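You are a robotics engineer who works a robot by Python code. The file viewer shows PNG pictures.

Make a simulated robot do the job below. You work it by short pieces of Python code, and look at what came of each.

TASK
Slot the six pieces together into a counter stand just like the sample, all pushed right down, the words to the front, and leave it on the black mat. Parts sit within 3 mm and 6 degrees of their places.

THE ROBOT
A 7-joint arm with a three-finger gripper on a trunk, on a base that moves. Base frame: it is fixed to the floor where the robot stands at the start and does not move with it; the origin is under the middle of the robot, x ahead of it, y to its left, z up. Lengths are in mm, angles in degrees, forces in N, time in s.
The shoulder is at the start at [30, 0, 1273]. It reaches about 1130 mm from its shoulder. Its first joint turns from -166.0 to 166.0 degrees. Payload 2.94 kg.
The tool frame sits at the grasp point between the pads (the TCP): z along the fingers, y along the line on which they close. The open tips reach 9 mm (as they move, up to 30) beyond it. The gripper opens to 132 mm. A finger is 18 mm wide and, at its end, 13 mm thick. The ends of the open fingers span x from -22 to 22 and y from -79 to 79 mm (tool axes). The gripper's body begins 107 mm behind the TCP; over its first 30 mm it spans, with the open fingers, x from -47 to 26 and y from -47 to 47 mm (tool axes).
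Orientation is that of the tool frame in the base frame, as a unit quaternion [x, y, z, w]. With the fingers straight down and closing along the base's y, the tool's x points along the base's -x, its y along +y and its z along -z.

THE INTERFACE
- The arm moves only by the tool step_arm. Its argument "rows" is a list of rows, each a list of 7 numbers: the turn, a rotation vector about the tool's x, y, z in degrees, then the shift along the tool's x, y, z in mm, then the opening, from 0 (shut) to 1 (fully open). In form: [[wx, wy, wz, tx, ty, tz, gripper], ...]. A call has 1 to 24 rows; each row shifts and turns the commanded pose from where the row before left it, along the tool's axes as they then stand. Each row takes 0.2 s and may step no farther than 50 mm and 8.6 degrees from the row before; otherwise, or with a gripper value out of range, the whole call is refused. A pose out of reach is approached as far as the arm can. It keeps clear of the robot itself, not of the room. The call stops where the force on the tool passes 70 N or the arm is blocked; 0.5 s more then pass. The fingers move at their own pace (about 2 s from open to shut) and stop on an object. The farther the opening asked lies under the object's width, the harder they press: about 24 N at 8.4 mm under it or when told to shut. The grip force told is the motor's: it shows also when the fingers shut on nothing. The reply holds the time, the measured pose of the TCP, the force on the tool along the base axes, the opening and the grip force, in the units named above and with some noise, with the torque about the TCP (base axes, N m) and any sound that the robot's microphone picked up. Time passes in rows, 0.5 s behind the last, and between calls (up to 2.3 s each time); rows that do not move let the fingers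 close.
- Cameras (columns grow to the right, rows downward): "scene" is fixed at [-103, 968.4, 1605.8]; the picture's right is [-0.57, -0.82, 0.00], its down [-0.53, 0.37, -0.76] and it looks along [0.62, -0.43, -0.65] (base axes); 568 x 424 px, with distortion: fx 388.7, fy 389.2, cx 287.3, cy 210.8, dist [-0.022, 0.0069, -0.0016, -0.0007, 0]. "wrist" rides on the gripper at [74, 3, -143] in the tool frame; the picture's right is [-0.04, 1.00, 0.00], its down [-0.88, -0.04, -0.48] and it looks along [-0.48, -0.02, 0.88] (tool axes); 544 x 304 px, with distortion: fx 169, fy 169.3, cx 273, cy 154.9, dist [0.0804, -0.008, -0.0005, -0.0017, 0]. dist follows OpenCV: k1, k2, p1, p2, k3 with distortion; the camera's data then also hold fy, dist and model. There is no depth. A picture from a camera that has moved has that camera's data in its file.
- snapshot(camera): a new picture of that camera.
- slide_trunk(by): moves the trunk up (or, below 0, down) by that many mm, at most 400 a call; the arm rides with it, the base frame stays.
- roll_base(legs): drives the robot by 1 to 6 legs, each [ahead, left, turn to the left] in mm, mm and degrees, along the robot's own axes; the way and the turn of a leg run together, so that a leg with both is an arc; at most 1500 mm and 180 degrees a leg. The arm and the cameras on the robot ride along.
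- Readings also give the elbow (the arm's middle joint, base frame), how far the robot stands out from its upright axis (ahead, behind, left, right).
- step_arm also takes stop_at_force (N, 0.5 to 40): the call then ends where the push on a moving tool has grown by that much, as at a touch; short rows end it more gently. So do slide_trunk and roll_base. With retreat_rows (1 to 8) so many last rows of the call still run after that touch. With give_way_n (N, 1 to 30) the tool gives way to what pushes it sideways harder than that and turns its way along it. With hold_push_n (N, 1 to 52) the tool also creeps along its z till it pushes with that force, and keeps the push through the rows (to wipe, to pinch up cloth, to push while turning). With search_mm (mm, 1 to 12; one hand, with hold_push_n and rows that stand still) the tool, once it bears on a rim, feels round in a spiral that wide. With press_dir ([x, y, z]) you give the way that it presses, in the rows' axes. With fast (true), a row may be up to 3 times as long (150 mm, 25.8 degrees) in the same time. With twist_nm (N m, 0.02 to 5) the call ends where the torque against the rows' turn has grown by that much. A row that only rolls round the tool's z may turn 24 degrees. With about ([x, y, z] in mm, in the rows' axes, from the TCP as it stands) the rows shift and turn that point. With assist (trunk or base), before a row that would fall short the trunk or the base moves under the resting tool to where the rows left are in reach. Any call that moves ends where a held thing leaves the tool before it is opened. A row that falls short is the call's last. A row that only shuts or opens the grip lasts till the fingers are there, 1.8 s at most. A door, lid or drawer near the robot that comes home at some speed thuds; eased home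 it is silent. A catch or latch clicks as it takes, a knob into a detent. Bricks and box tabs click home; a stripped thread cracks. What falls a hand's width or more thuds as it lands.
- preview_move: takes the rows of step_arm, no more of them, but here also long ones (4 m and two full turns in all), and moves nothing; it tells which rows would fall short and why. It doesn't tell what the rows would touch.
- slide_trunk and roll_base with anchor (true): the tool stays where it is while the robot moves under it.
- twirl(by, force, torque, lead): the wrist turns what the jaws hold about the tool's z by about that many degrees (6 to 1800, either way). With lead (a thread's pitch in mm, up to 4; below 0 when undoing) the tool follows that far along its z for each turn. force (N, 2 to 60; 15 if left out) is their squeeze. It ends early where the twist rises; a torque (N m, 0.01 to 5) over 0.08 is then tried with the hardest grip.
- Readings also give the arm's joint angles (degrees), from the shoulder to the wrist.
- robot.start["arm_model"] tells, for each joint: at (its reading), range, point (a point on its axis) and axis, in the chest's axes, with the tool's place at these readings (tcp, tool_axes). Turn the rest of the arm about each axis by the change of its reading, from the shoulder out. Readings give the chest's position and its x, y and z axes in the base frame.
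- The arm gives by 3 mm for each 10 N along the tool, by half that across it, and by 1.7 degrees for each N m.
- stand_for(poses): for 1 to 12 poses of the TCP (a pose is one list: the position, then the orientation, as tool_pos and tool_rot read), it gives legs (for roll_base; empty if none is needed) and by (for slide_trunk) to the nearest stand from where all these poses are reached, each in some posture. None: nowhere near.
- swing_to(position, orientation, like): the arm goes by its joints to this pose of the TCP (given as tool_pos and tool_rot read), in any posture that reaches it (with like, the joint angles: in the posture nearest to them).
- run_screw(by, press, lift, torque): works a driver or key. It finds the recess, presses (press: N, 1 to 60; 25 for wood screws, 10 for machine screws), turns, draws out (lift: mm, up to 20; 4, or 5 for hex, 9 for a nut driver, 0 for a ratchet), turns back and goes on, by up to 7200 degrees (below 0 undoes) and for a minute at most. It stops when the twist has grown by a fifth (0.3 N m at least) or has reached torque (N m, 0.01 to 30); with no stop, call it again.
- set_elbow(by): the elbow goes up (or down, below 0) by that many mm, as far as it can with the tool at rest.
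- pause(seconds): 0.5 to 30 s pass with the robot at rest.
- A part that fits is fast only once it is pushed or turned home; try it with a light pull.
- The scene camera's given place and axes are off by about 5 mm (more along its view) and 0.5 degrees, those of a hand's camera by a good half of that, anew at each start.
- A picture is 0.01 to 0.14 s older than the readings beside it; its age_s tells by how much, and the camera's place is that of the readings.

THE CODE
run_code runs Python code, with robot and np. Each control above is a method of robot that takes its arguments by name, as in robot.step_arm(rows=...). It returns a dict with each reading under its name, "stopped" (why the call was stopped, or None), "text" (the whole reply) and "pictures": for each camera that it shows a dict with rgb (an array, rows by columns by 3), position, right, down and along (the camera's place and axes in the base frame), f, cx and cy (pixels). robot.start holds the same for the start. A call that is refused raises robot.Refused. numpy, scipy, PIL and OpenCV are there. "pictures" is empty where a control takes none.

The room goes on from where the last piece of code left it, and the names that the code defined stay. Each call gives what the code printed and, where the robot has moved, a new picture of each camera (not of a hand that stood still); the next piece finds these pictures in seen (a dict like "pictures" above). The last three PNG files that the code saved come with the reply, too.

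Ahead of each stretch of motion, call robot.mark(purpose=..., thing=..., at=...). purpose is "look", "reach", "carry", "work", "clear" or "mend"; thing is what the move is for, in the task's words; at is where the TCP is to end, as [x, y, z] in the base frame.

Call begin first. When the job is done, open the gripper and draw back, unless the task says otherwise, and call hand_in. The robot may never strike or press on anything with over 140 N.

Request:
begin()

```text
The code runs in /workdir/runs/start0.
clock: 0.0
tool_pos: [526.6, 114.8, 1282.7]
tool_rot: [0.0, 1.0, -0.002, -0.001]
ft_force: [0.7, -0.1, 0.0]
ft_torque: [-0.01, 0.02, 0.05]
grip_width: 132.0
finger_force: 0.1
joint angles: [-12.8, 4.0, 11.5, 100.8, 0.0, 63.5, 12.8]
elbow: [145.0, 26.3, 1700.0]
trunk travel left (down, up): [-336.0, 204.0]
robot x, y, heading: [-2.2, 0.4, -0.0]
stands out: [582.0, 270.0, 314.0, 270.0]
chest position: [4.5, 2.2, 1272.6]
chest axes: [[1.0, 0.0, -0.0037], [0.0, 1.0, -0.0017], [0.0037, 0.0017, 1.0]]
at 0 s; pictures: scene, wrist
```

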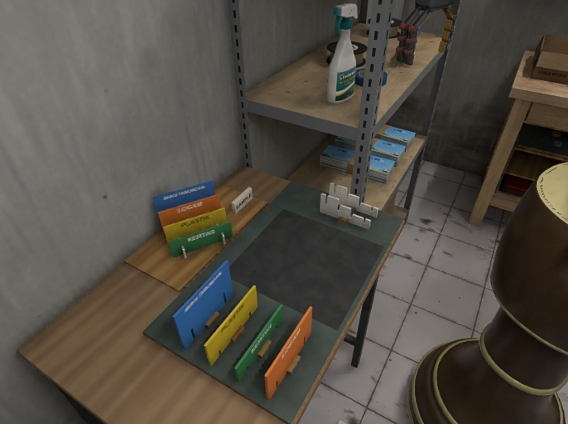

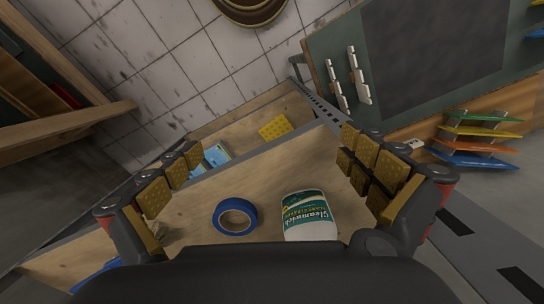

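```python
import numpy as np, cv2
from PIL import Image
s=robot.start
print(s.keys())
for k,v in s.items():
    if k not in('pictures',): print(k,v)
for c,p in s['pictures'].items():
    print(c,{k:v for k,v in p.items() if k!='rgb'})
    Image.fromarray(p['rgb']).resize((p['rgb'].shape[1]*3,p['rgb'].shape[0]*3),Image.LANCZOS).save(c+'0.png')
```

```text
dict_keys(['stopped', 'text', 'clock', 'tool_pos', 'tool_rot', 'ft_force', 'ft_torque', 'grip_width', 'finger_force', 'joint angles', 'elbow', 'trunk travel left (down, up)', 'robot x, y, heading', 'stands out', 'chest position', 'chest axes', 'pictures', 'arm_model'])
stopped None
text clock: 0.0
tool_pos: [526.6, 114.8, 1282.7]
tool_rot: [0.0, 1.0, -0.002, -0.001]
ft_force: [0.7, -0.1, 0.0]
ft_torque: [-0.01, 0.02, 0.05]
grip_width: 132.0
finger_force: 0.1
joint angles: [-12.8, 4.0, 11.5, 100.8, 0.0, 63.5, 12.8]
elbow: [145.0, 26.3, 1700.0]
trunk travel left (down, up): [-336.0, 204.0]
robot x, y, heading: [-2.2, 0.4, -0.0]
stands out: [582.0, 270.0, 314.0, 270.0]
chest position: [4.5, 2.2, 1272.6]
chest axes: [[1.0, 0.0, -0.0037], [0.0, 1.0, -0.0017], [0.0037, 0.0017, 1.0]]
clock 0.0
tool_pos [526.6, 114.8, 1282.7]
tool_rot [0.0, 1.0, -0.002, -0.001]
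ft_force [0.7, -0.1, 0.0]
ft_torque [-0.01, 0.02, 0.05]
grip_width 132.0
finger_force 0.1
joint angles [-12.8, 4.0, 11.5, 100.8, 0.0, 63.5, 12.8]
elbow [145.0, 26.3, 1700.0]
trunk travel left (down, up) [-336.0, 204.0]
robot x, y, heading [-2.2, 0.4, -0.0]
stands out [582.0, 270.0, 314.0, 270.0]
chest position [4.5, 2.2, 1272.6]
chest axes [[1.0, 0.0, -0.0037], [0.0, 1.0, -0.0017], [0.0037, 0.0017, 1.0]]
arm_model {'at': [-12.77, 4.01, 11.53, 100.76, 0.0, 63.54, 12.77], 'range': [[-164.0, 164.0], [-84.0, 118.0], [-26.0, 95.0], [2.0, 147.0], [-164.0, 164.0], [-115.0, 115.0], [-172.0, 172.0]], 'point': [[25.9, -1.9, -176.8], [25.3, -2.2, 1.2], [39.7, 0.9, 224.3], [136.5, 22.6, 428.9], [270.0, 52.9, 408.2], [515.9, 108.7, 284.8], [516.3, 108.9, 214.8]], 'axis': [[0.0037, 0.0017, -1.0], [-0.221, 0.9753, 0.0009], [-0.221, 0.9753, 0.0009], [-0.221, 0.9753, 0.0009], [0.8759, 0.1989, -0.4396], [-0.221, 0.9753, 0.0009], [0.0064, 0.0024, -1.0]], 'slides': [False, False, False, False, False, False, False], 'tcp': [517.6, 109.4, 16.8], 'tool_axes': [[-1.0, 0.0, -0.0064], [0.0, 1.0, 0.0024], [0.0064, 0.0024, -1.0]]}
scene {'position': array([-103. ,  968.4, 1605.8]), 'right': array([-0.5718, -0.8204,  0.    ]), 'down': array([-0.5335,  0.3718, -0.7597]), 'along': array([ 0.6233, -0.4344, -0.6503]), 'f': 388.7, 'cx': 287.3, 'cy': 210.8, 'fy': 389.2, 'dist': array([-0.022 ,  0.0069, -0.0016, -0.0007,  0.    ]), 'model': 'radial', 'age_s': 0.034}
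wrist {'position': array([ 453.1,  117.5, 1426.8]), 'right': array([ 4.310e-02,  9.991e-01, -9.000e-04]), 'down': array([ 0.8795, -0.0375,  0.4744]), 'along': array([ 0.474 , -0.0212, -0.8803]), 'f': 169.0, 'cx': 273.0, 'cy': 154.9, 'fy': 169.3, 'dist': array([ 0.0804, -0.008 , -0.0005, -0.0017,  0.    ]), 'model': 'radial', 'age_s': 0.048}
at 0 s; pictures: scene0.png, wrist0.png
```

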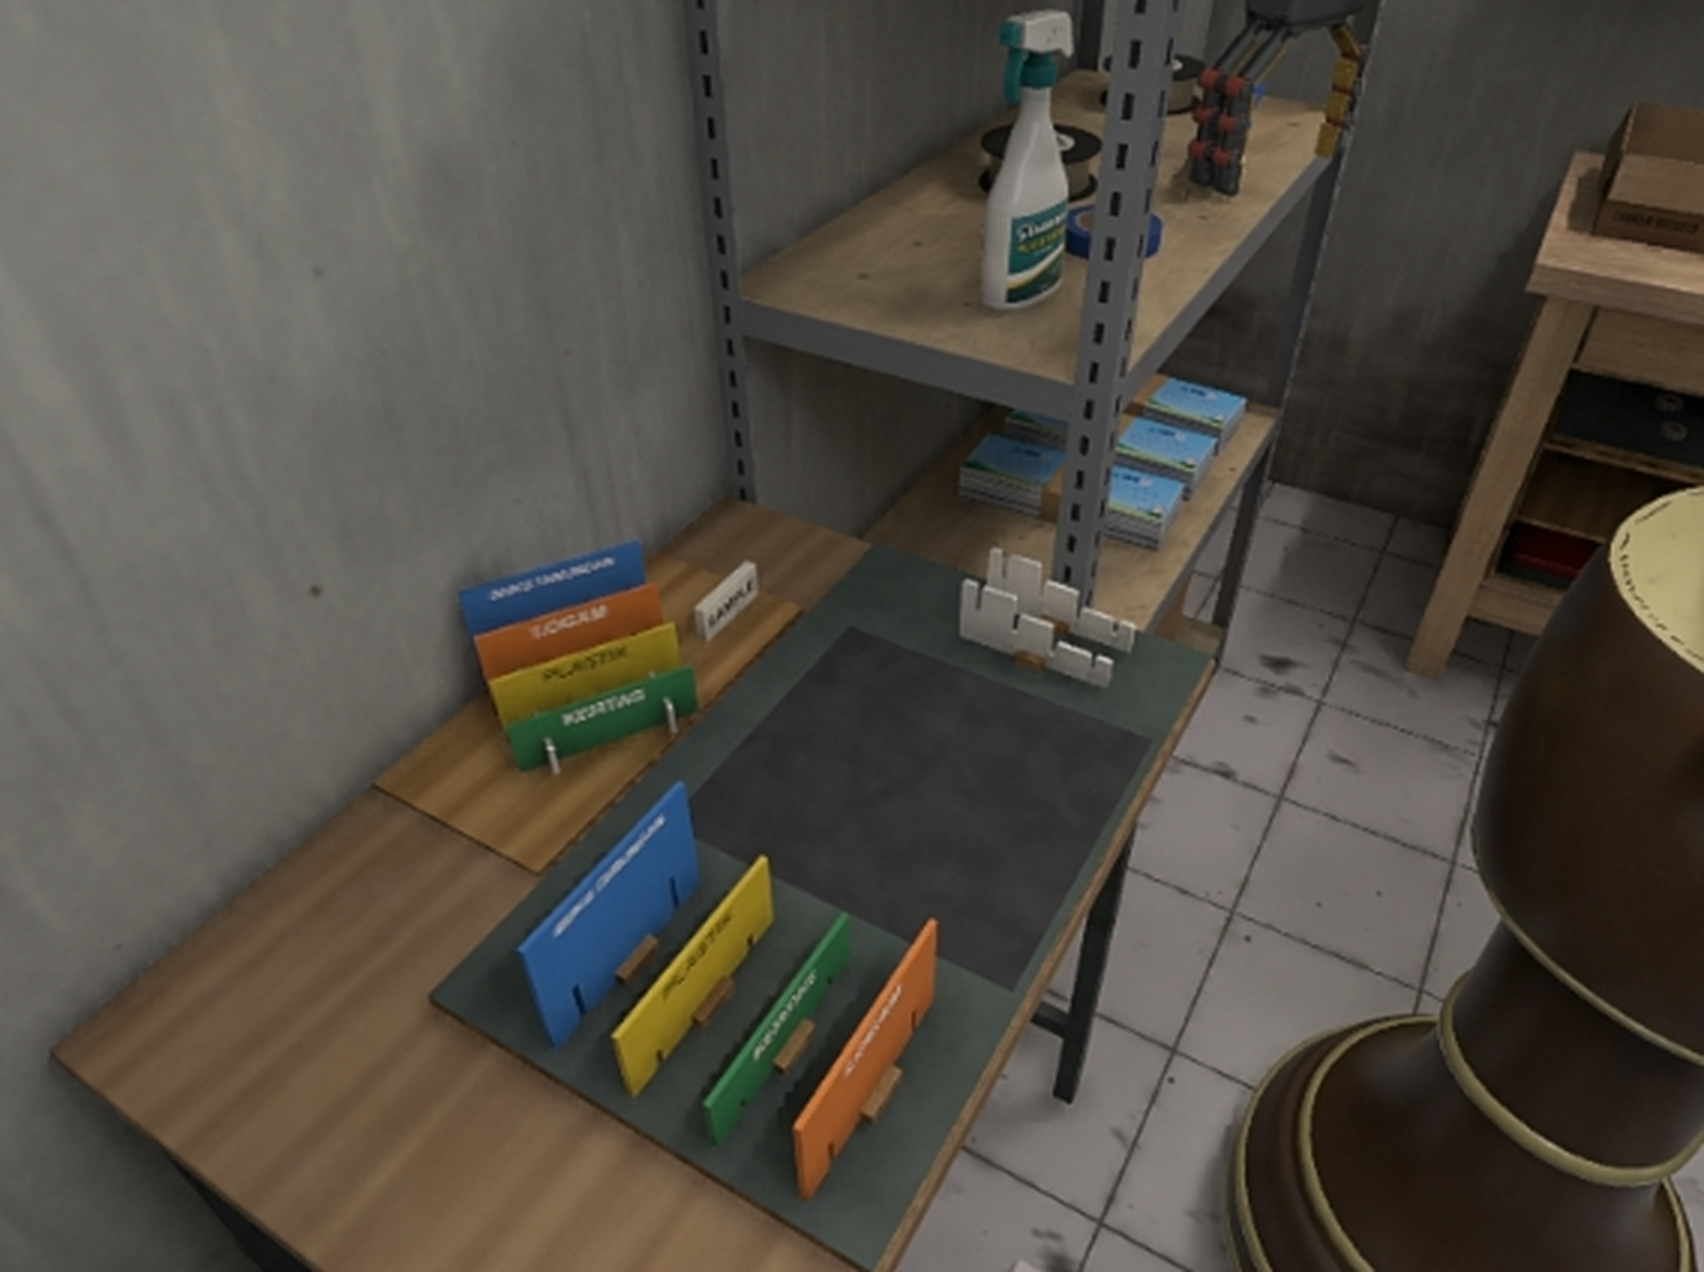

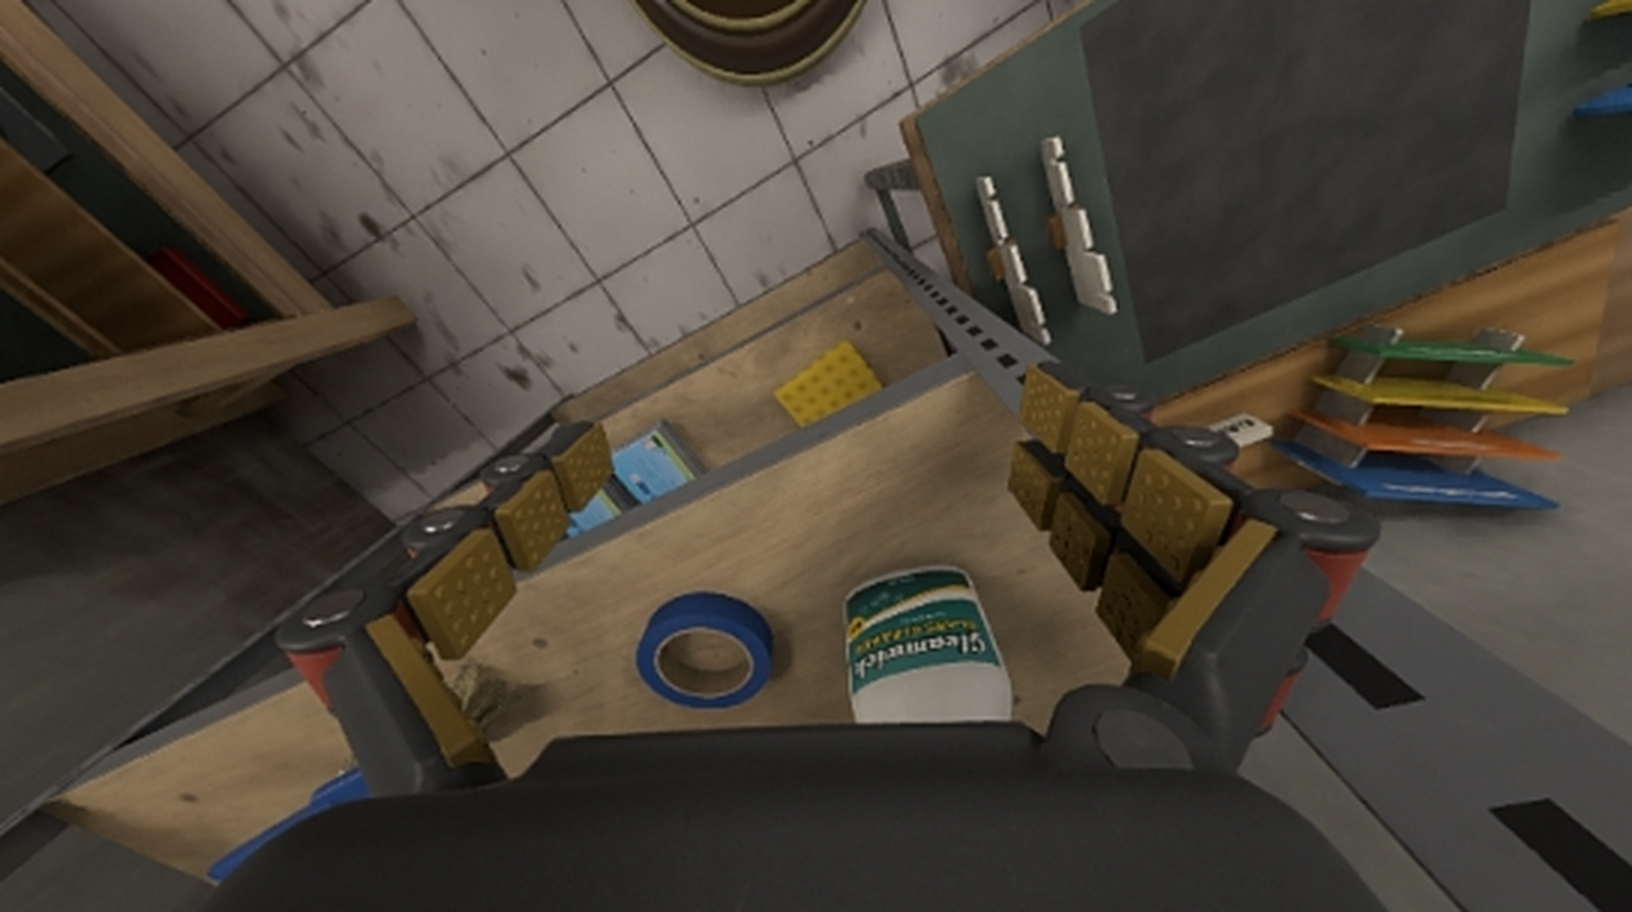

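```python
from scipy.spatial.transform import Rotation as Rot
from scipy.optimize import least_squares
def snap(cam,n=1):
    ims=[]
    for i in range(n):
        r=robot.snapshot(camera=cam)
        p=r['pictures'][cam] if 'pictures' in r else r
        ims.append(p['rgb'].astype(np.float32))
    q=dict(p); q['rgb']=np.mean(ims,0); q['all']=ims
    return q
def Kd(p):
    return np.array([[p['f'],0,p['cx']],[0,p.get('fy',p['f']),p['cy']],[0,0,1.]]),np.array(p['dist'],float)
def Rc(p):
    R=np.array([p['right'],p['down'],p['along']],float)
    u,_,vt=np.linalg.svd(R); return u@vt
def ray(p,uv):
    K,d=Kd(p)
    x=cv2.undistortPointsIter(np.array(uv,float).reshape(-1,1,2),K,d,None,None,(3,100,1e-9)).reshape(-1,2)
    r=np.c_[x,np.ones(len(x))]@Rc(p)
    r/=np.linalg.norm(r,axis=1,keepdims=True)
    return r if np.ndim(uv)>1 else r[0]
def proj(p,X):
    K,d=Kd(p); X=np.array(X,float)
    c=(X.reshape(-1,3)-p['position'])@Rc(p).T
    uv=cv2.projectPoints(c,np.zeros(3),np.zeros(3),K,d)[0].reshape(-1,2)
    return uv if X.ndim>1 else uv[0]
def onz(p,uv,z):
    r=ray(p,uv); o=np.array(p['position'])
    t=(z-o[2])/r[...,2]
    return o+r*np.asarray(t)[...,None]
def tri(obs):
    A=np.zeros((3,3));b=np.zeros(3)
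    for p,uv in obs:
        r=ray(p,uv);M=np.eye(3)-np.outer(r,r);A+=M;b+=M@p['position']
    X=np.linalg.solve(A,b)
    return X,[np.round(proj(p,X)-uv,1) for p,uv in obs]
def crop(p,box,sc,name,grid=10,pts=None,lines=None,gain=1.0):
    x0,y0,x1,y1=box
    im=np.clip(p['rgb'][y0:y1,x0:x1]*gain,0,255).astype(np.float32)
    im=cv2.resize(im,None,fx=sc,fy=sc,interpolation=cv2.INTER_CUBIC)
    im=np.ascontiguousarray(np.clip(im,0,255).astype(np.uint8))
    T=lambda u,v:((u-x0+.5)*sc-.5,(v-y0+.5)*sc-.5)
    if grid:
        for u in range((x0//grid+1)*grid,x1,grid):
            x=int(round(T(u,0)[0])); cv2.line(im,(x,0),(x,8),(255,255,0),1); cv2.putText(im,str(u),(x-12,20),0,0.4,(255,255,0),1)
        for v in range((y0//grid+1)*grid,y1,grid):
            y=int(round(T(0,v)[1])); cv2.line(im,(0,y),(8,y),(255,255,0),1); cv2.putText(im,str(v),(10,y+4),0,0.4,(255,255,0),1)
        for u in range((x0//grid+1)*grid,x1,grid):
            for v in range((y0//grid+1)*grid,y1,grid):
                x,y=T(u,v); cv2.circle(im,(int(round(x)),int(round(y))),1,(0,255,255),-1)
    if pts is not None:
        for u,v in pts:
            x,y=T(u,v); cv2.circle(im,(int(round(x)),int(round(y))),3,(255,0,255),1)
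    if lines is not None:
        for L in lines:
            P=np.array([T(u,v) for u,v in L]); 
            if np.abs(P).max()<1e5: cv2.polylines(im,[np.round(P*16).astype(np.int32)],False,(255,0,255),1,cv2.LINE_AA,4)
    Image.fromarray(im).save(name)
S0=snap('scene',12); W0=snap('wrist',12)
print(np.std(S0['all'],0).mean(),np.std(W0['all'],0).mean())
print(W0['position'],S0['position'])
crop(S0,(290,165,420,250),10,'a.png',gain=1.3)
crop(W0,(285,0,430,135),8,'b.png',gain=1.3)
crop(S0,(135,165,270,270),10,'c.png',gain=1.3)
```

```text
0.7162505 2.9458942
[ 453.1  117.5 1426.8] [-103.   968.4 1605.8]
at 0 s; pictures: a.png, b.png, c.png
```

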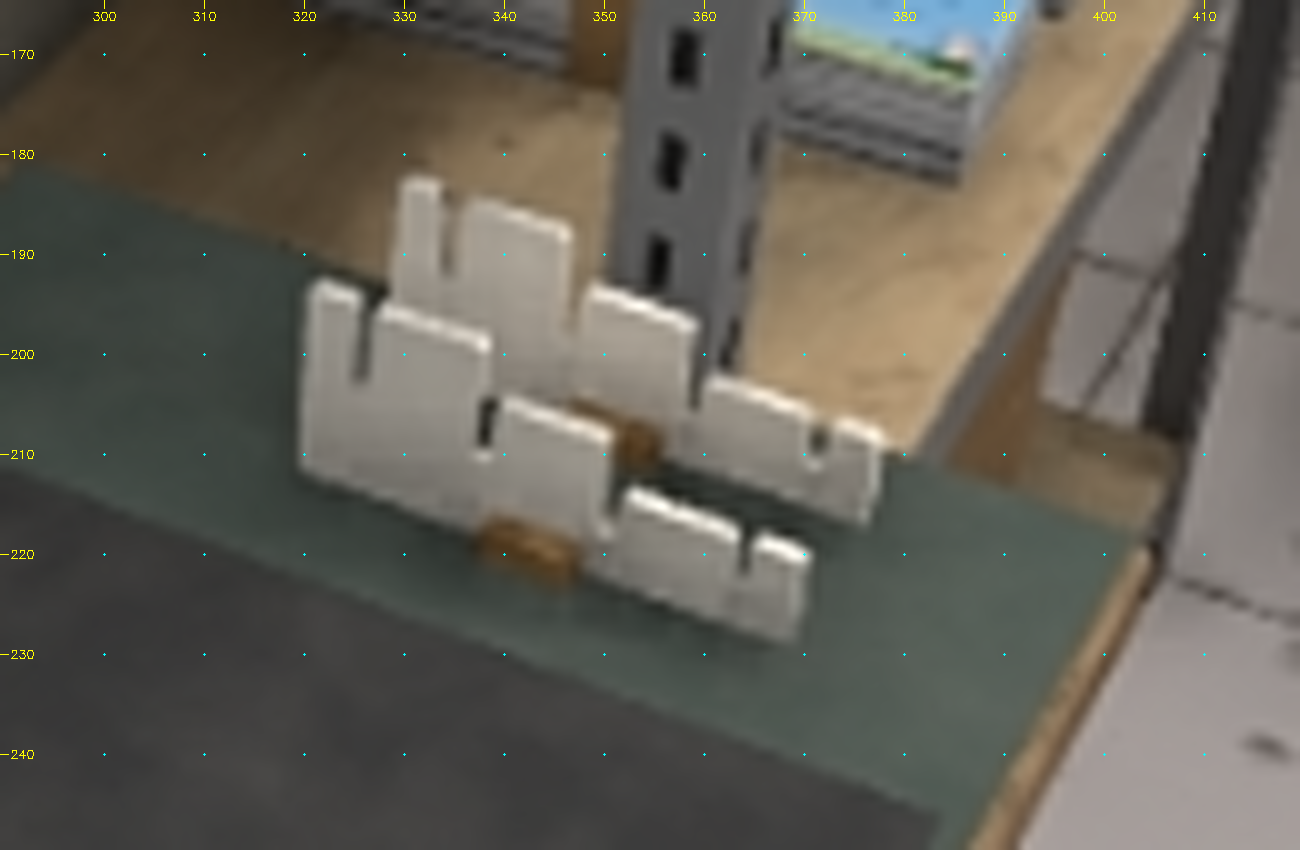

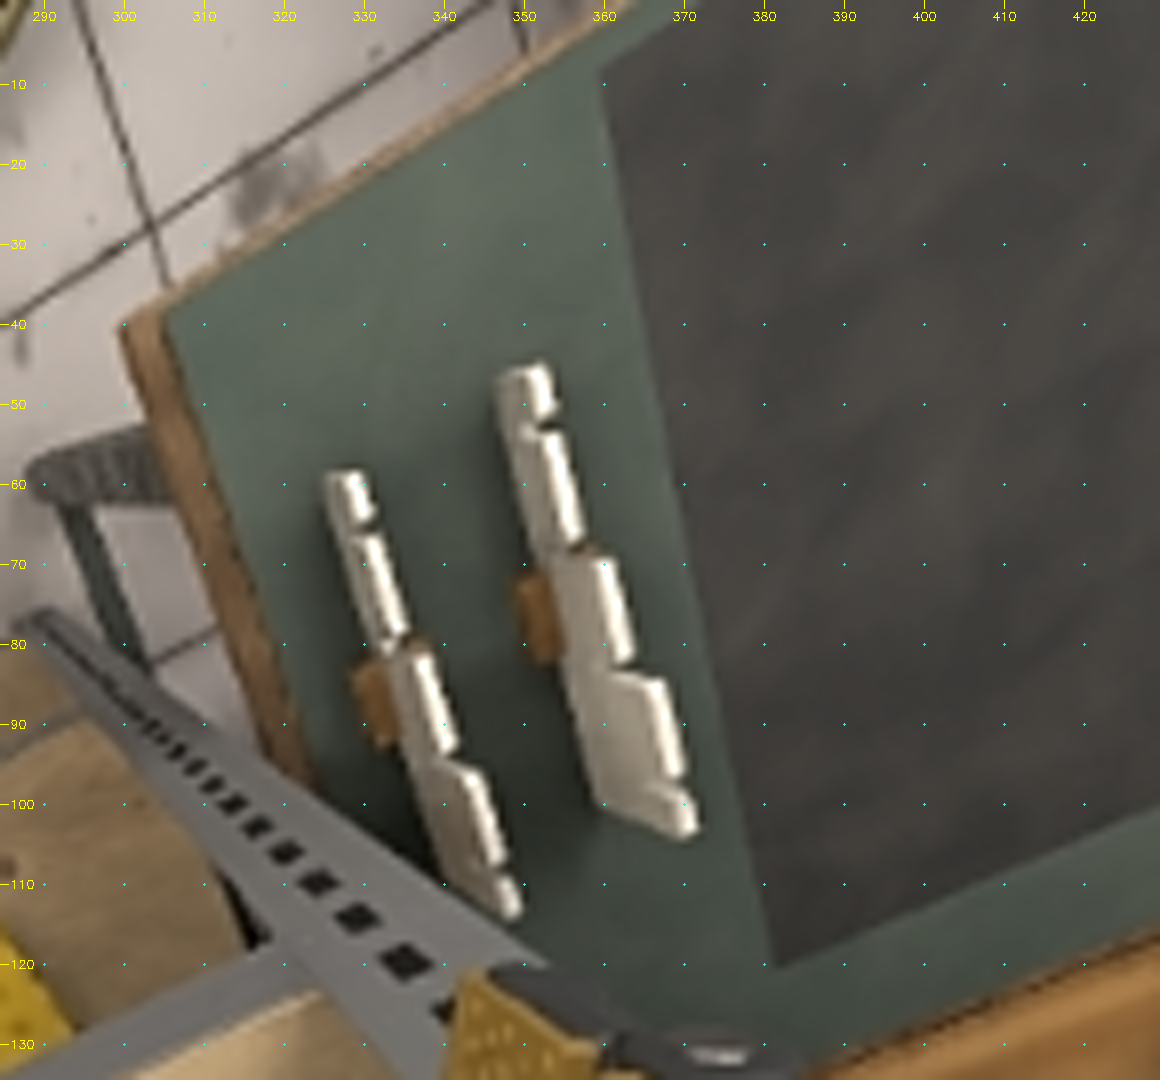

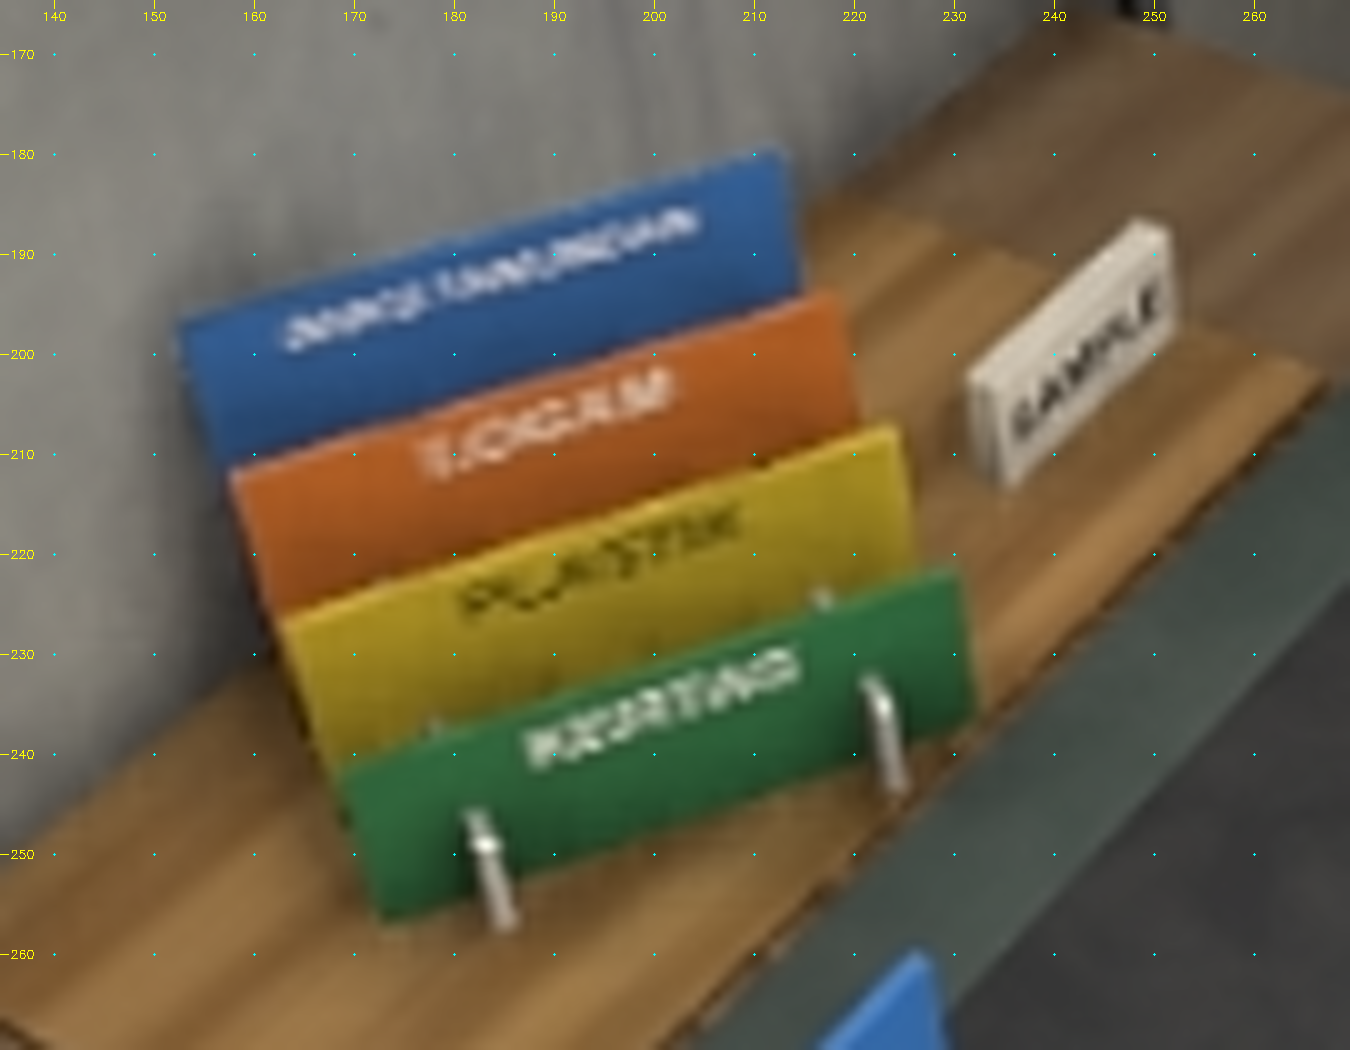

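```python
crop(S0,(160,250,330,410),8,'a.png',gain=1.3)
crop(W0,(400,0,544,180),8,'b.png',gain=1.3)
crop(S0,(210,190,410,340),7,'c.png',gain=1.8)
```

```text
at 0 s; pictures: a.png, b.png, c.png
```

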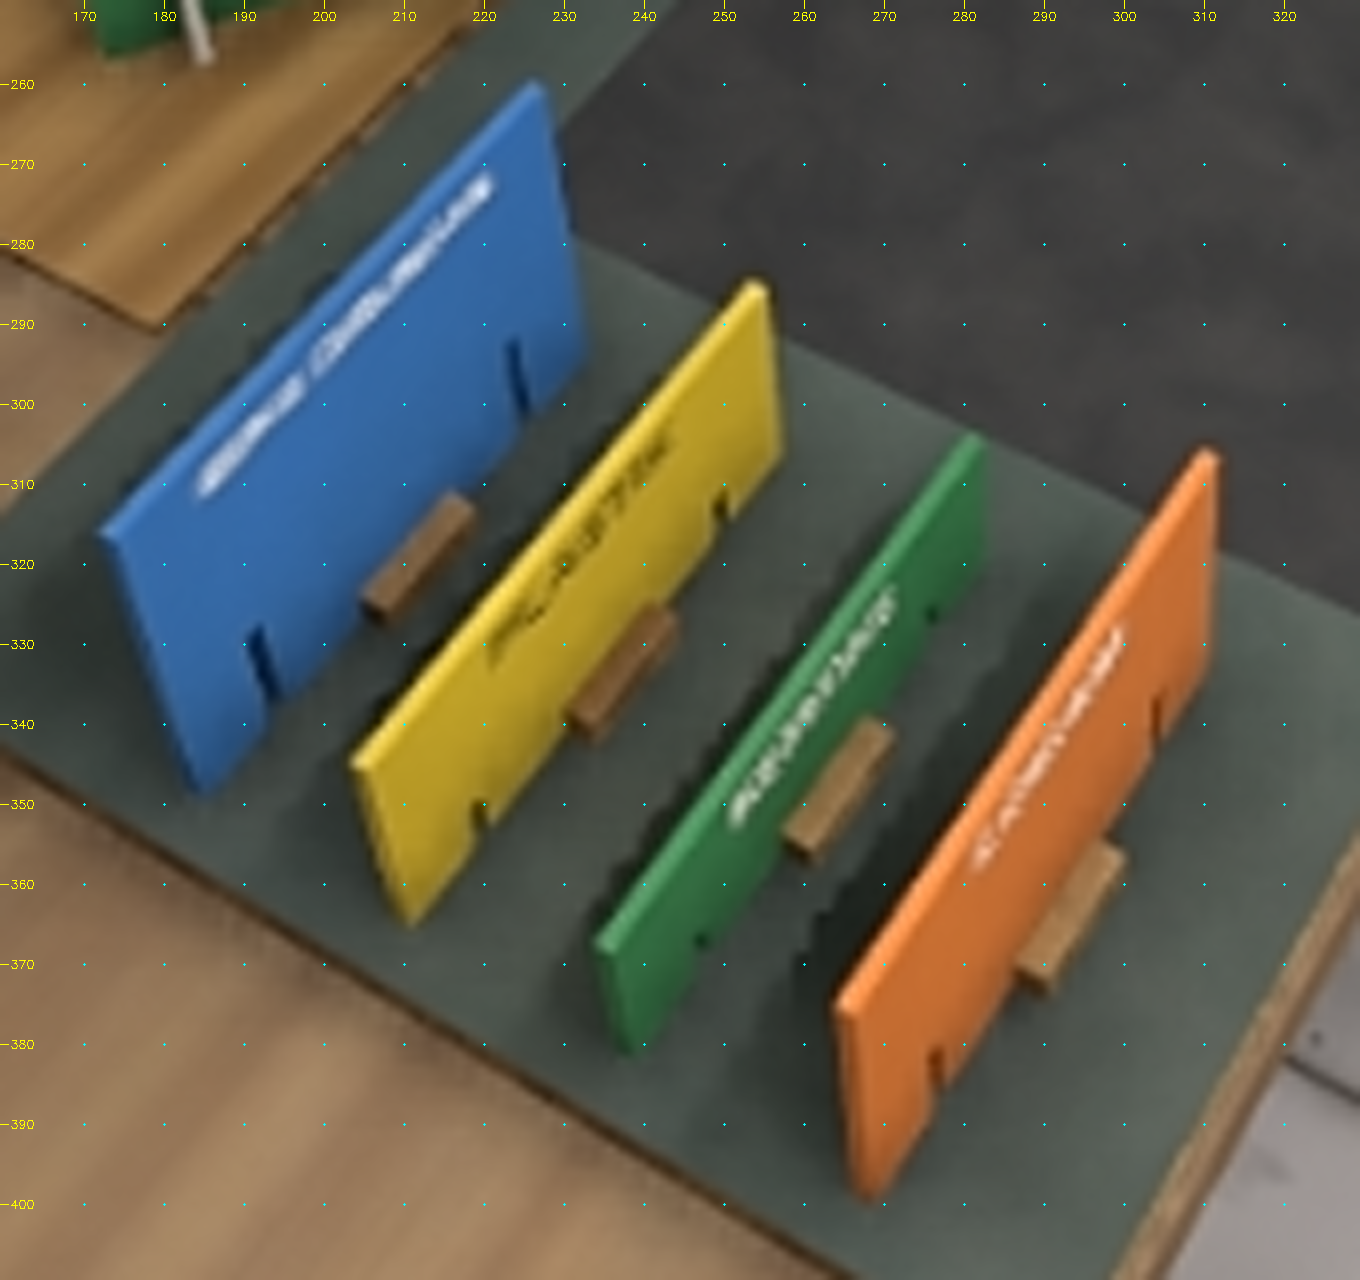

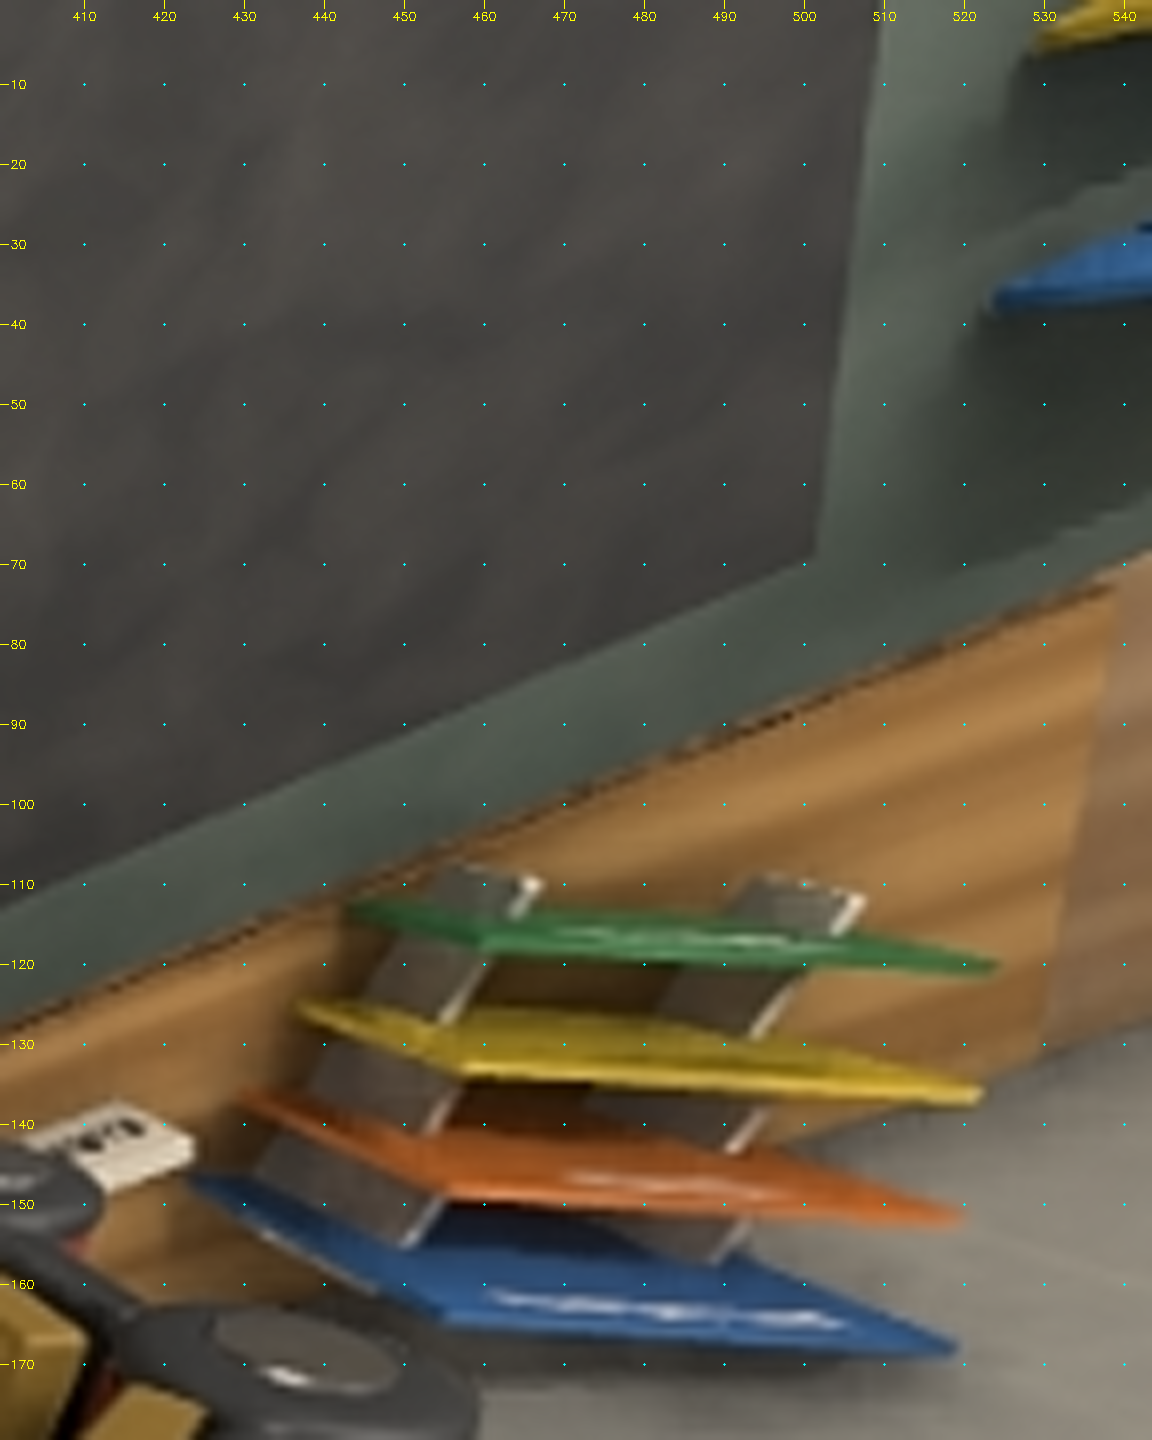

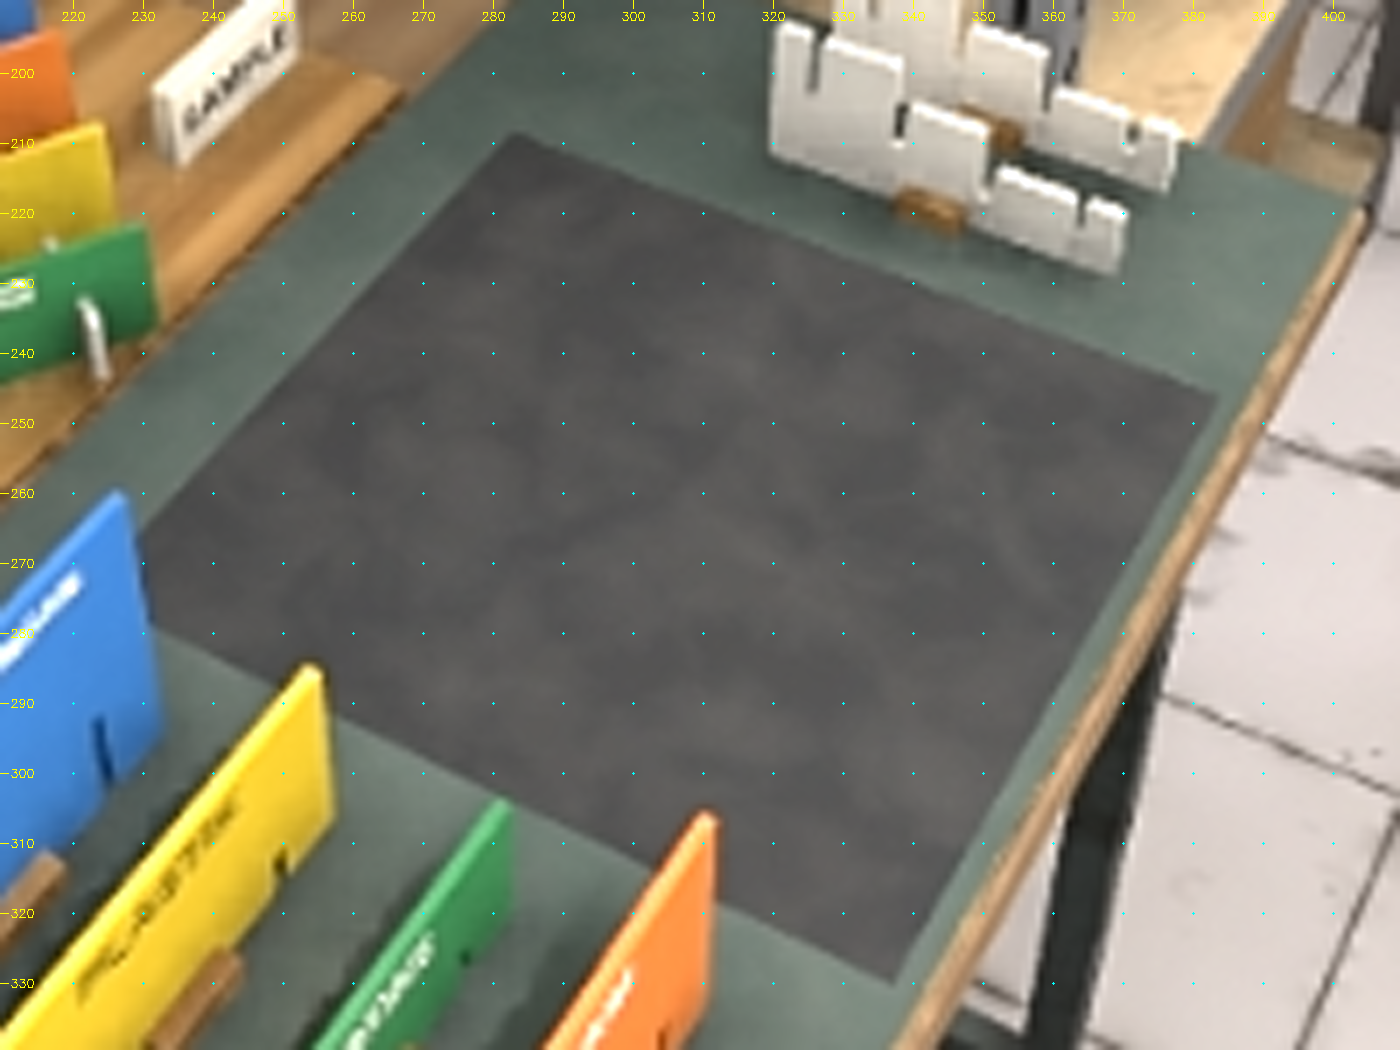

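```python
np.set_printoptions(precision=1,suppress=True,linewidth=150)
prs={'matFR':((383.5,246),(359.2,8.3)),'matBR':((282.8,208.2),(381.3,120.6)),
'greenFR':((404,219),(305,38)),
'sideA top back':((321.5,193),(370.5,104)),'sideA top front':((370,219.6),(352,45.2)),
'sideB top back':((330.5,182.4),(348.7,114)),'sideB top front':((377.5,208),(328.7,58.5)),
'blue TR':((213,179.3),(455,164)),'blue TL':((152.3,196.7),(519.5,168.3)),
'or TR':((218.5,193.6),(455.5,148)),'or TL':((157.6,212),(520.5,152)),
'ye TR':((224.3,207.3),(457,133)),'ye TL':((162.8,227.2),(522.5,136.2)),
'gr TR':((230.5,221.3),(459.5,117.2)),'gr TL':((168.3,242),(524.5,120)),
'board FL':((179,290.5),(539,73)),
'loose blue BR':((233,294.5),(523.5,37)),'loose ye BR':((257.3,306),(528.5,5)),
}
P={}
for k,(a,b) in prs.items():
    P[k],e=tri([(S0,a),(W0,b)]); print(k,P[k],e)
```

```text
matFR [351.6 337.7 853.8] [array([-0.8, -0.3]), array([-0.3, -0.9])]
matBR [641.  471.1 854.6] [array([-1.3, -1.1]), array([-0.7, -1.4])]
greenFR [399.7 205.7 849. ] [array([-1.3, -0.3]), array([-0.7, -1.5])]
sideA top back [567.8 386.7 921.5] [array([-1.6, -1.1]), array([-0.9, -1.7])]
sideA top front [426.5 322.7 887.2] [array([-1. , -0.4]), array([-0.5, -1.1])]
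sideB top back [593.  332.1 920.8] [array([-1.5, -1.1]), array([-0.8, -1.6])]
sideB top front [451.9 267.6 884.9] [array([-0.9, -0.3]), array([-0.4, -0.9])]
blue TR [745.6 635.3 969.6] [array([-1.4, -1.9]), array([-1.5, -2.1])]
blue TL [765.4 803.  970.9] [array([-1.5, -2. ]), array([-2. , -2.1])]
or TR [706.3 641.1 945.8] [array([-1.4, -1.6]), array([-1.3, -1.8])]
or TL [725.4 808.7 948.2] [array([-1.5, -1.9]), array([-1.9, -2. ])]
ye TR [667.7 646.1 925.1] [array([-1.4, -1.6]), array([-1.3, -1.7])]
ye TL [686.  814.6 927.3] [array([-1.6, -1.9]), array([-1.8, -2. ])]
gr TR [626.9 651.2 906. ] [array([-1.5, -1.5]), array([-1.2, -1.7])]
gr TL [646.2 819.2 907.6] [array([-1.4, -1.6]), array([-1.5, -1.6])]
board FL [533.1 849.2 851.4] [array([-1.5, -1.4]), array([-1.2, -1.5])]
loose blue BR [443.6 750.  858.1] [array([-1.8, -1.5]), array([-1.1, -1.9])]
loose ye BR [381.2 720.1 859. ] [array([-1.7, -1.2]), array([-0.8, -1.9])]
at 0 s; pictures: none, as the robot has not moved
```

```python
TH=np.radians(24.7)
def Rz(a): return np.array([[np.cos(a),-np.sin(a),0],[np.sin(a),np.cos(a),0],[0,0,1.]])
RT=Rz(TH)
toT=lambda X:np.array(X)@RT
frT=lambda X:np.array(X)@RT.T
for k in P: print(k,toT(P[k]))
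for k,uv in {'matFR':(383.5,246),'matBR':(282.8,208.2),'matFL':(337.3,330.3),'blueBL':(185,349.5),'blueBR':(233,294.5),'yeBL':(211,365.5),'yeBR':(257.3,306),'grBL':(239,381.8),'grBR':(283,319),'orBL':(268.5,399.5),'orBR':(310.7,333),'table BL':(17,351),'table BR':(243,166)}.items():
    print(k,toT(onz(S0,uv,854)))
print('tcp',toT(s['tool_pos']),'elbow',toT(s['elbow']))
crop(S0,(220,0,470,230),5,'a.png',gain=1.5)
crop(W0,(270,60,544,304),5,'b.png',gain=1.5)
```

```text
matFR [460.6 159.9 853.8]
matBR [779.2 160.1 854.6]
greenFR [449.1  19.9 849. ]
sideA top back [677.4 114.1 921.5]
sideA top front [522.4 115.  887.2]
sideB top back [677.5  53.9 920.8]
sideB top front [522.4  54.3 884.9]
blue TR [942.8 265.6 969.6]
blue TL [1030.9  409.7  970.9]
or TR [909.5 287.3 945.8]
or TL [997.  431.6 948.2]
ye TR [876.6 308.  925.1]
ye TL [963.6 453.4 927.3]
gr TR [841.6 329.6 906. ]
gr TL [929.4 474.2 907.6]
board FL [839.2 548.8 851.4]
loose blue BR [716.4 496.  858.1]
loose ye BR [647.2 495.  859. ]
matFR [458.4 159.9 854. ]
matBR [773.6 162.  854. ]
matFL [457.1 457.4 854. ]
blueBL [714.1 661.9 854. ]
blueBR [712.3 494.9 854. ]
yeBL [644.5 662.  854. ]
yeBR [644.2 492.9 854. ]
grBL [575.4 660.6 854. ]
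grBR [574.8 492.8 854. ]
orBL [506.7 660.3 854. ]
orBR [504.4 492.8 854. ]
table BL [1016.4  846.4  854. ]
table BR [1006.8   38.7  854. ]
tcp [ 526.4 -115.8 1282.7] elbow [ 142.7  -36.7 1700. ]
at 0 s; pictures: a.png, b.png
```

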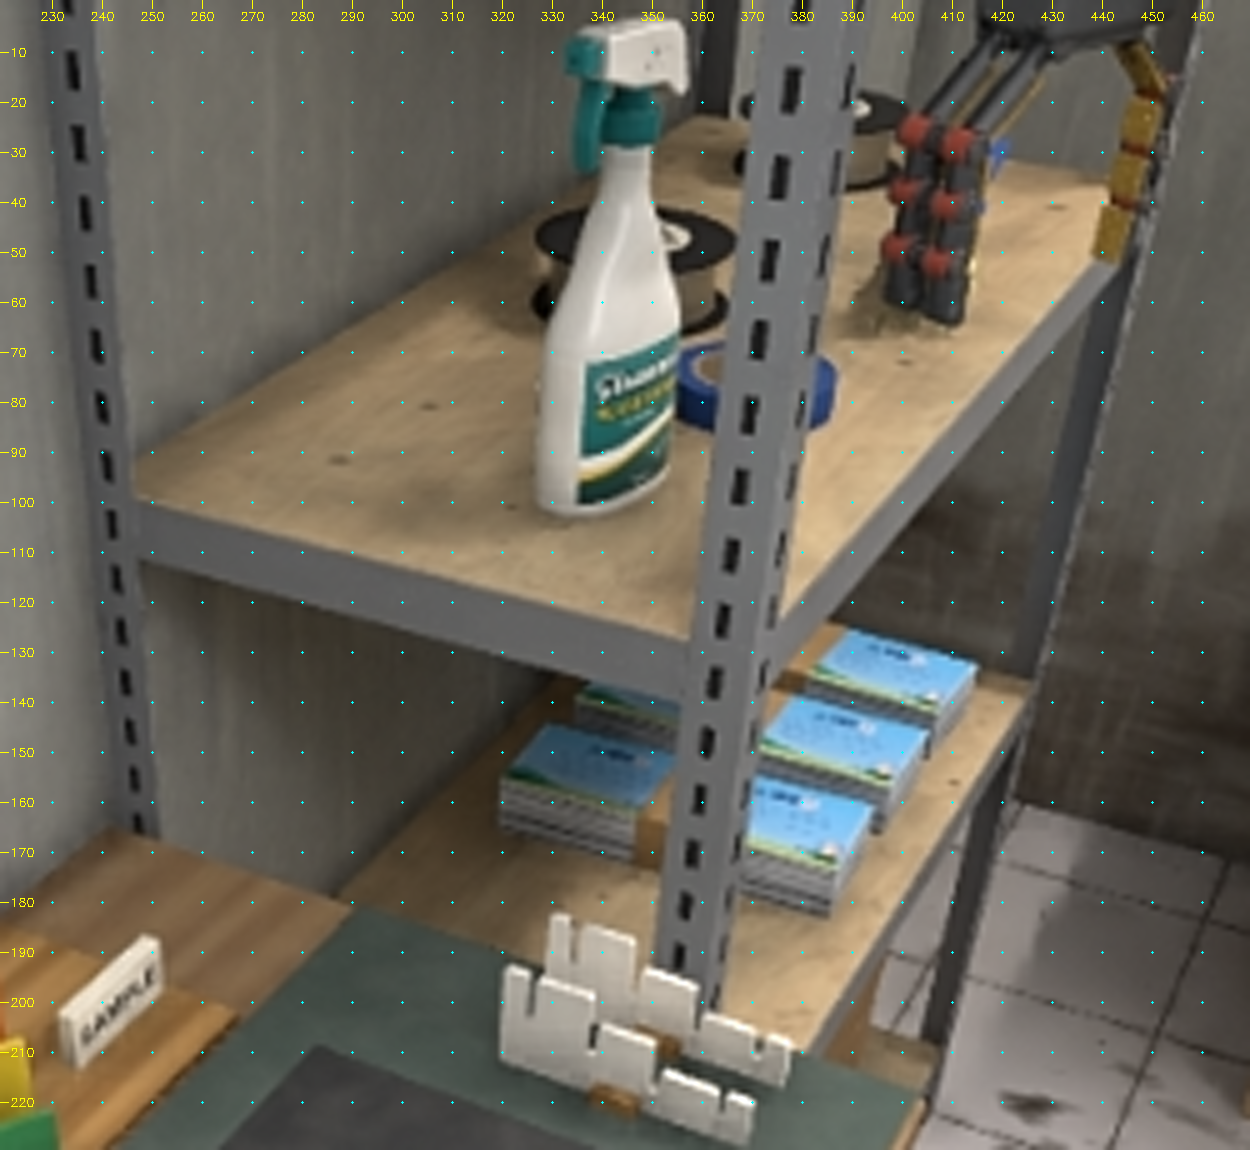

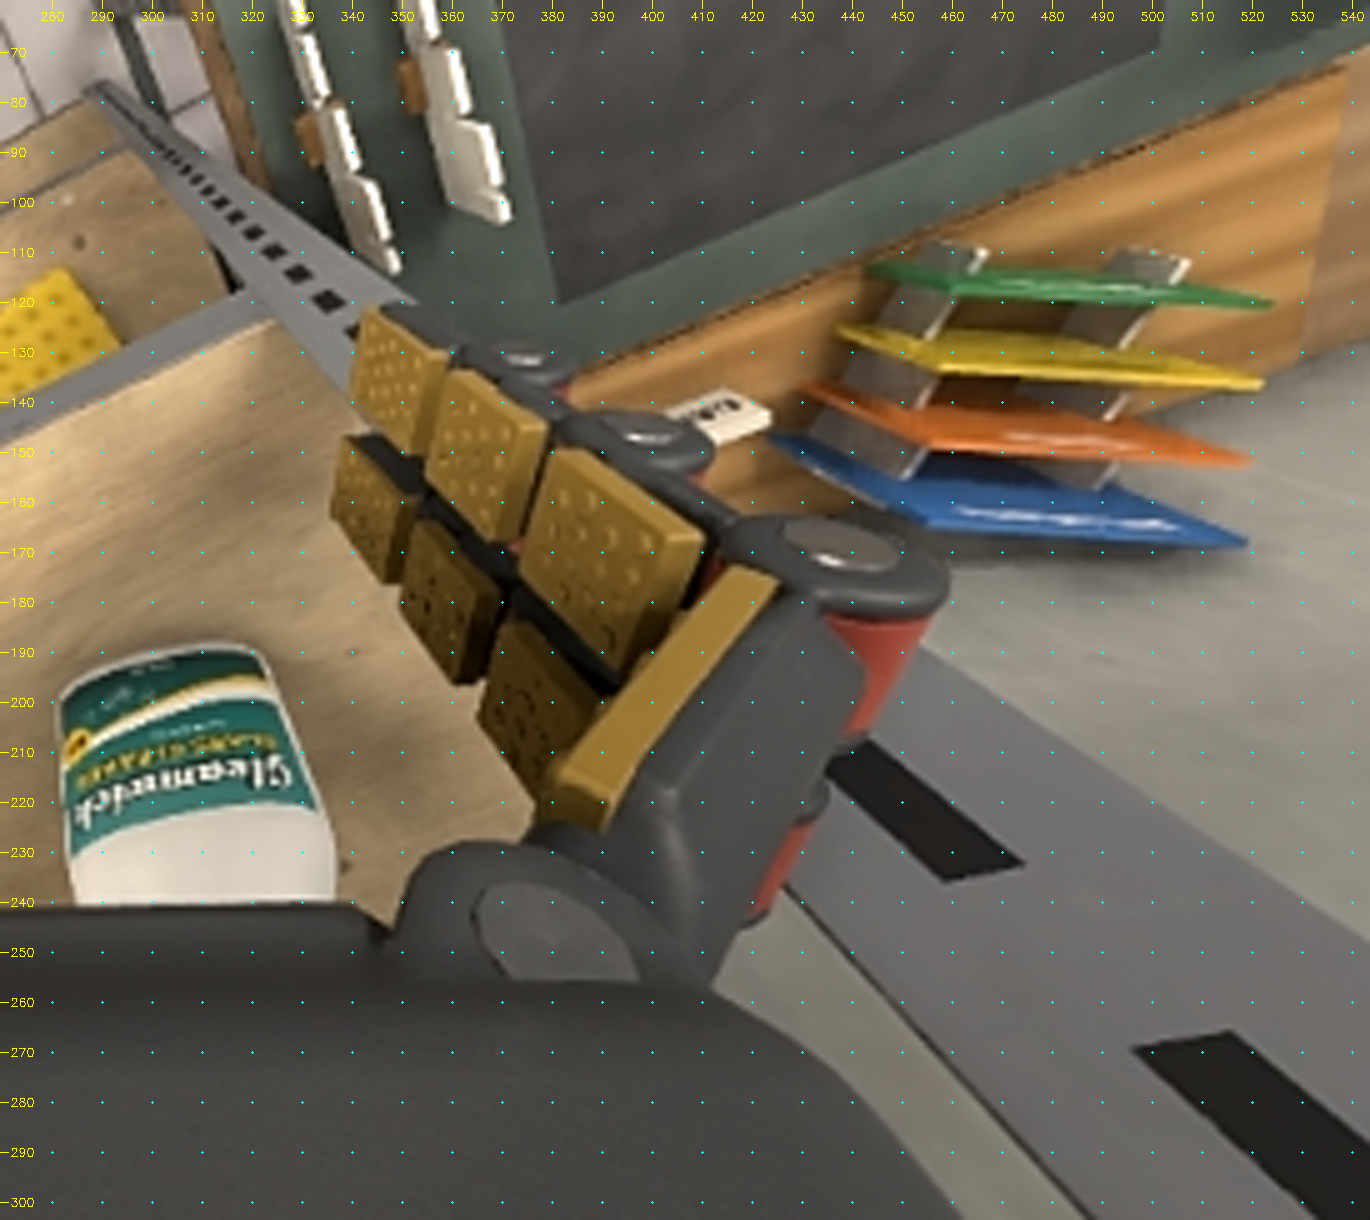

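```python
# vertical edges -> bearing lines in table frame
def bearing(p,uv):
    r=toT(ray(p,uv)); o=toT(p['position']); return o[:2],r[:2]/np.linalg.norm(r[:2])
def isect(a,b):
    t=np.linalg.solve(np.c_[a[1],-b[1]],b[0]-a[0]); return a[0]+t[0]*a[1]
sl=bearing(S0,(358,125)); sm=bearing(S0,(370,125)); sr=bearing(S0,(375.5,122))
wl=bearing(W0,(325,123)); wm=bearing(W0,(345,122.5)); wr=bearing(W0,(353,120))
for n,a in zip(['sl','sm','sr'],[sl,sm,sr]):
    for m,b in zip(['wl','wm','wr'],[wl,wm,wr]): print(n,m,isect(a,b))
for uv in [(325,123),(353,120),(455,189),(540,243),(428,238),(490,300)]:
    o,d=bearing(W0,uv); print(uv,o,np.degrees(np.arctan2(d[1],d[0])))
X,e=tri([(S0,(372,128)),(W0,(330,121))]);print(toT(X),e)
for uv in [(246,99),(357,127),(376,121),(440,53)]:
    print(uv,toT(onz(S0,uv,X[2])))
```

```text
sl wl [638.6 -27.3]
sl wm [628.8   1.1]
sl wr [624.7  13.1]
sm wl [607.2 -37. ]
sm wm [599.9 -13.3]
sm wr [596.8  -3.2]
sr wl [594.2 -41.1]
sr wm [587.8 -19.3]
sr wr [585.1 -10. ]
(325, 123) [460.7 -82.6] 17.2772349675254
(353, 120) [460.7 -82.6] 30.27084452629145
(455, 189) [460.7 -82.6] 30.347016995959628
(540, 243) [460.7 -82.6] 30.654046583072148
(428, 238) [460.7 -82.6] 17.209133990249533
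(490, 300) [460.7 -82.6] 17.836380060169624
[ 602.4  -27.2 1083.5] [array([-1.6, -1.1]), array([-1.2, -2.4])]
(246, 99) [1001.5    1.  1083.5]
(357, 127) [ 634.    -7.6 1083.5]
(376, 121) [ 601.1  -67.7 1083.5]
(440, 53) [ 583.7 -737.3 1083.5]
at 0 s; pictures: none, as the robot has not moved
```

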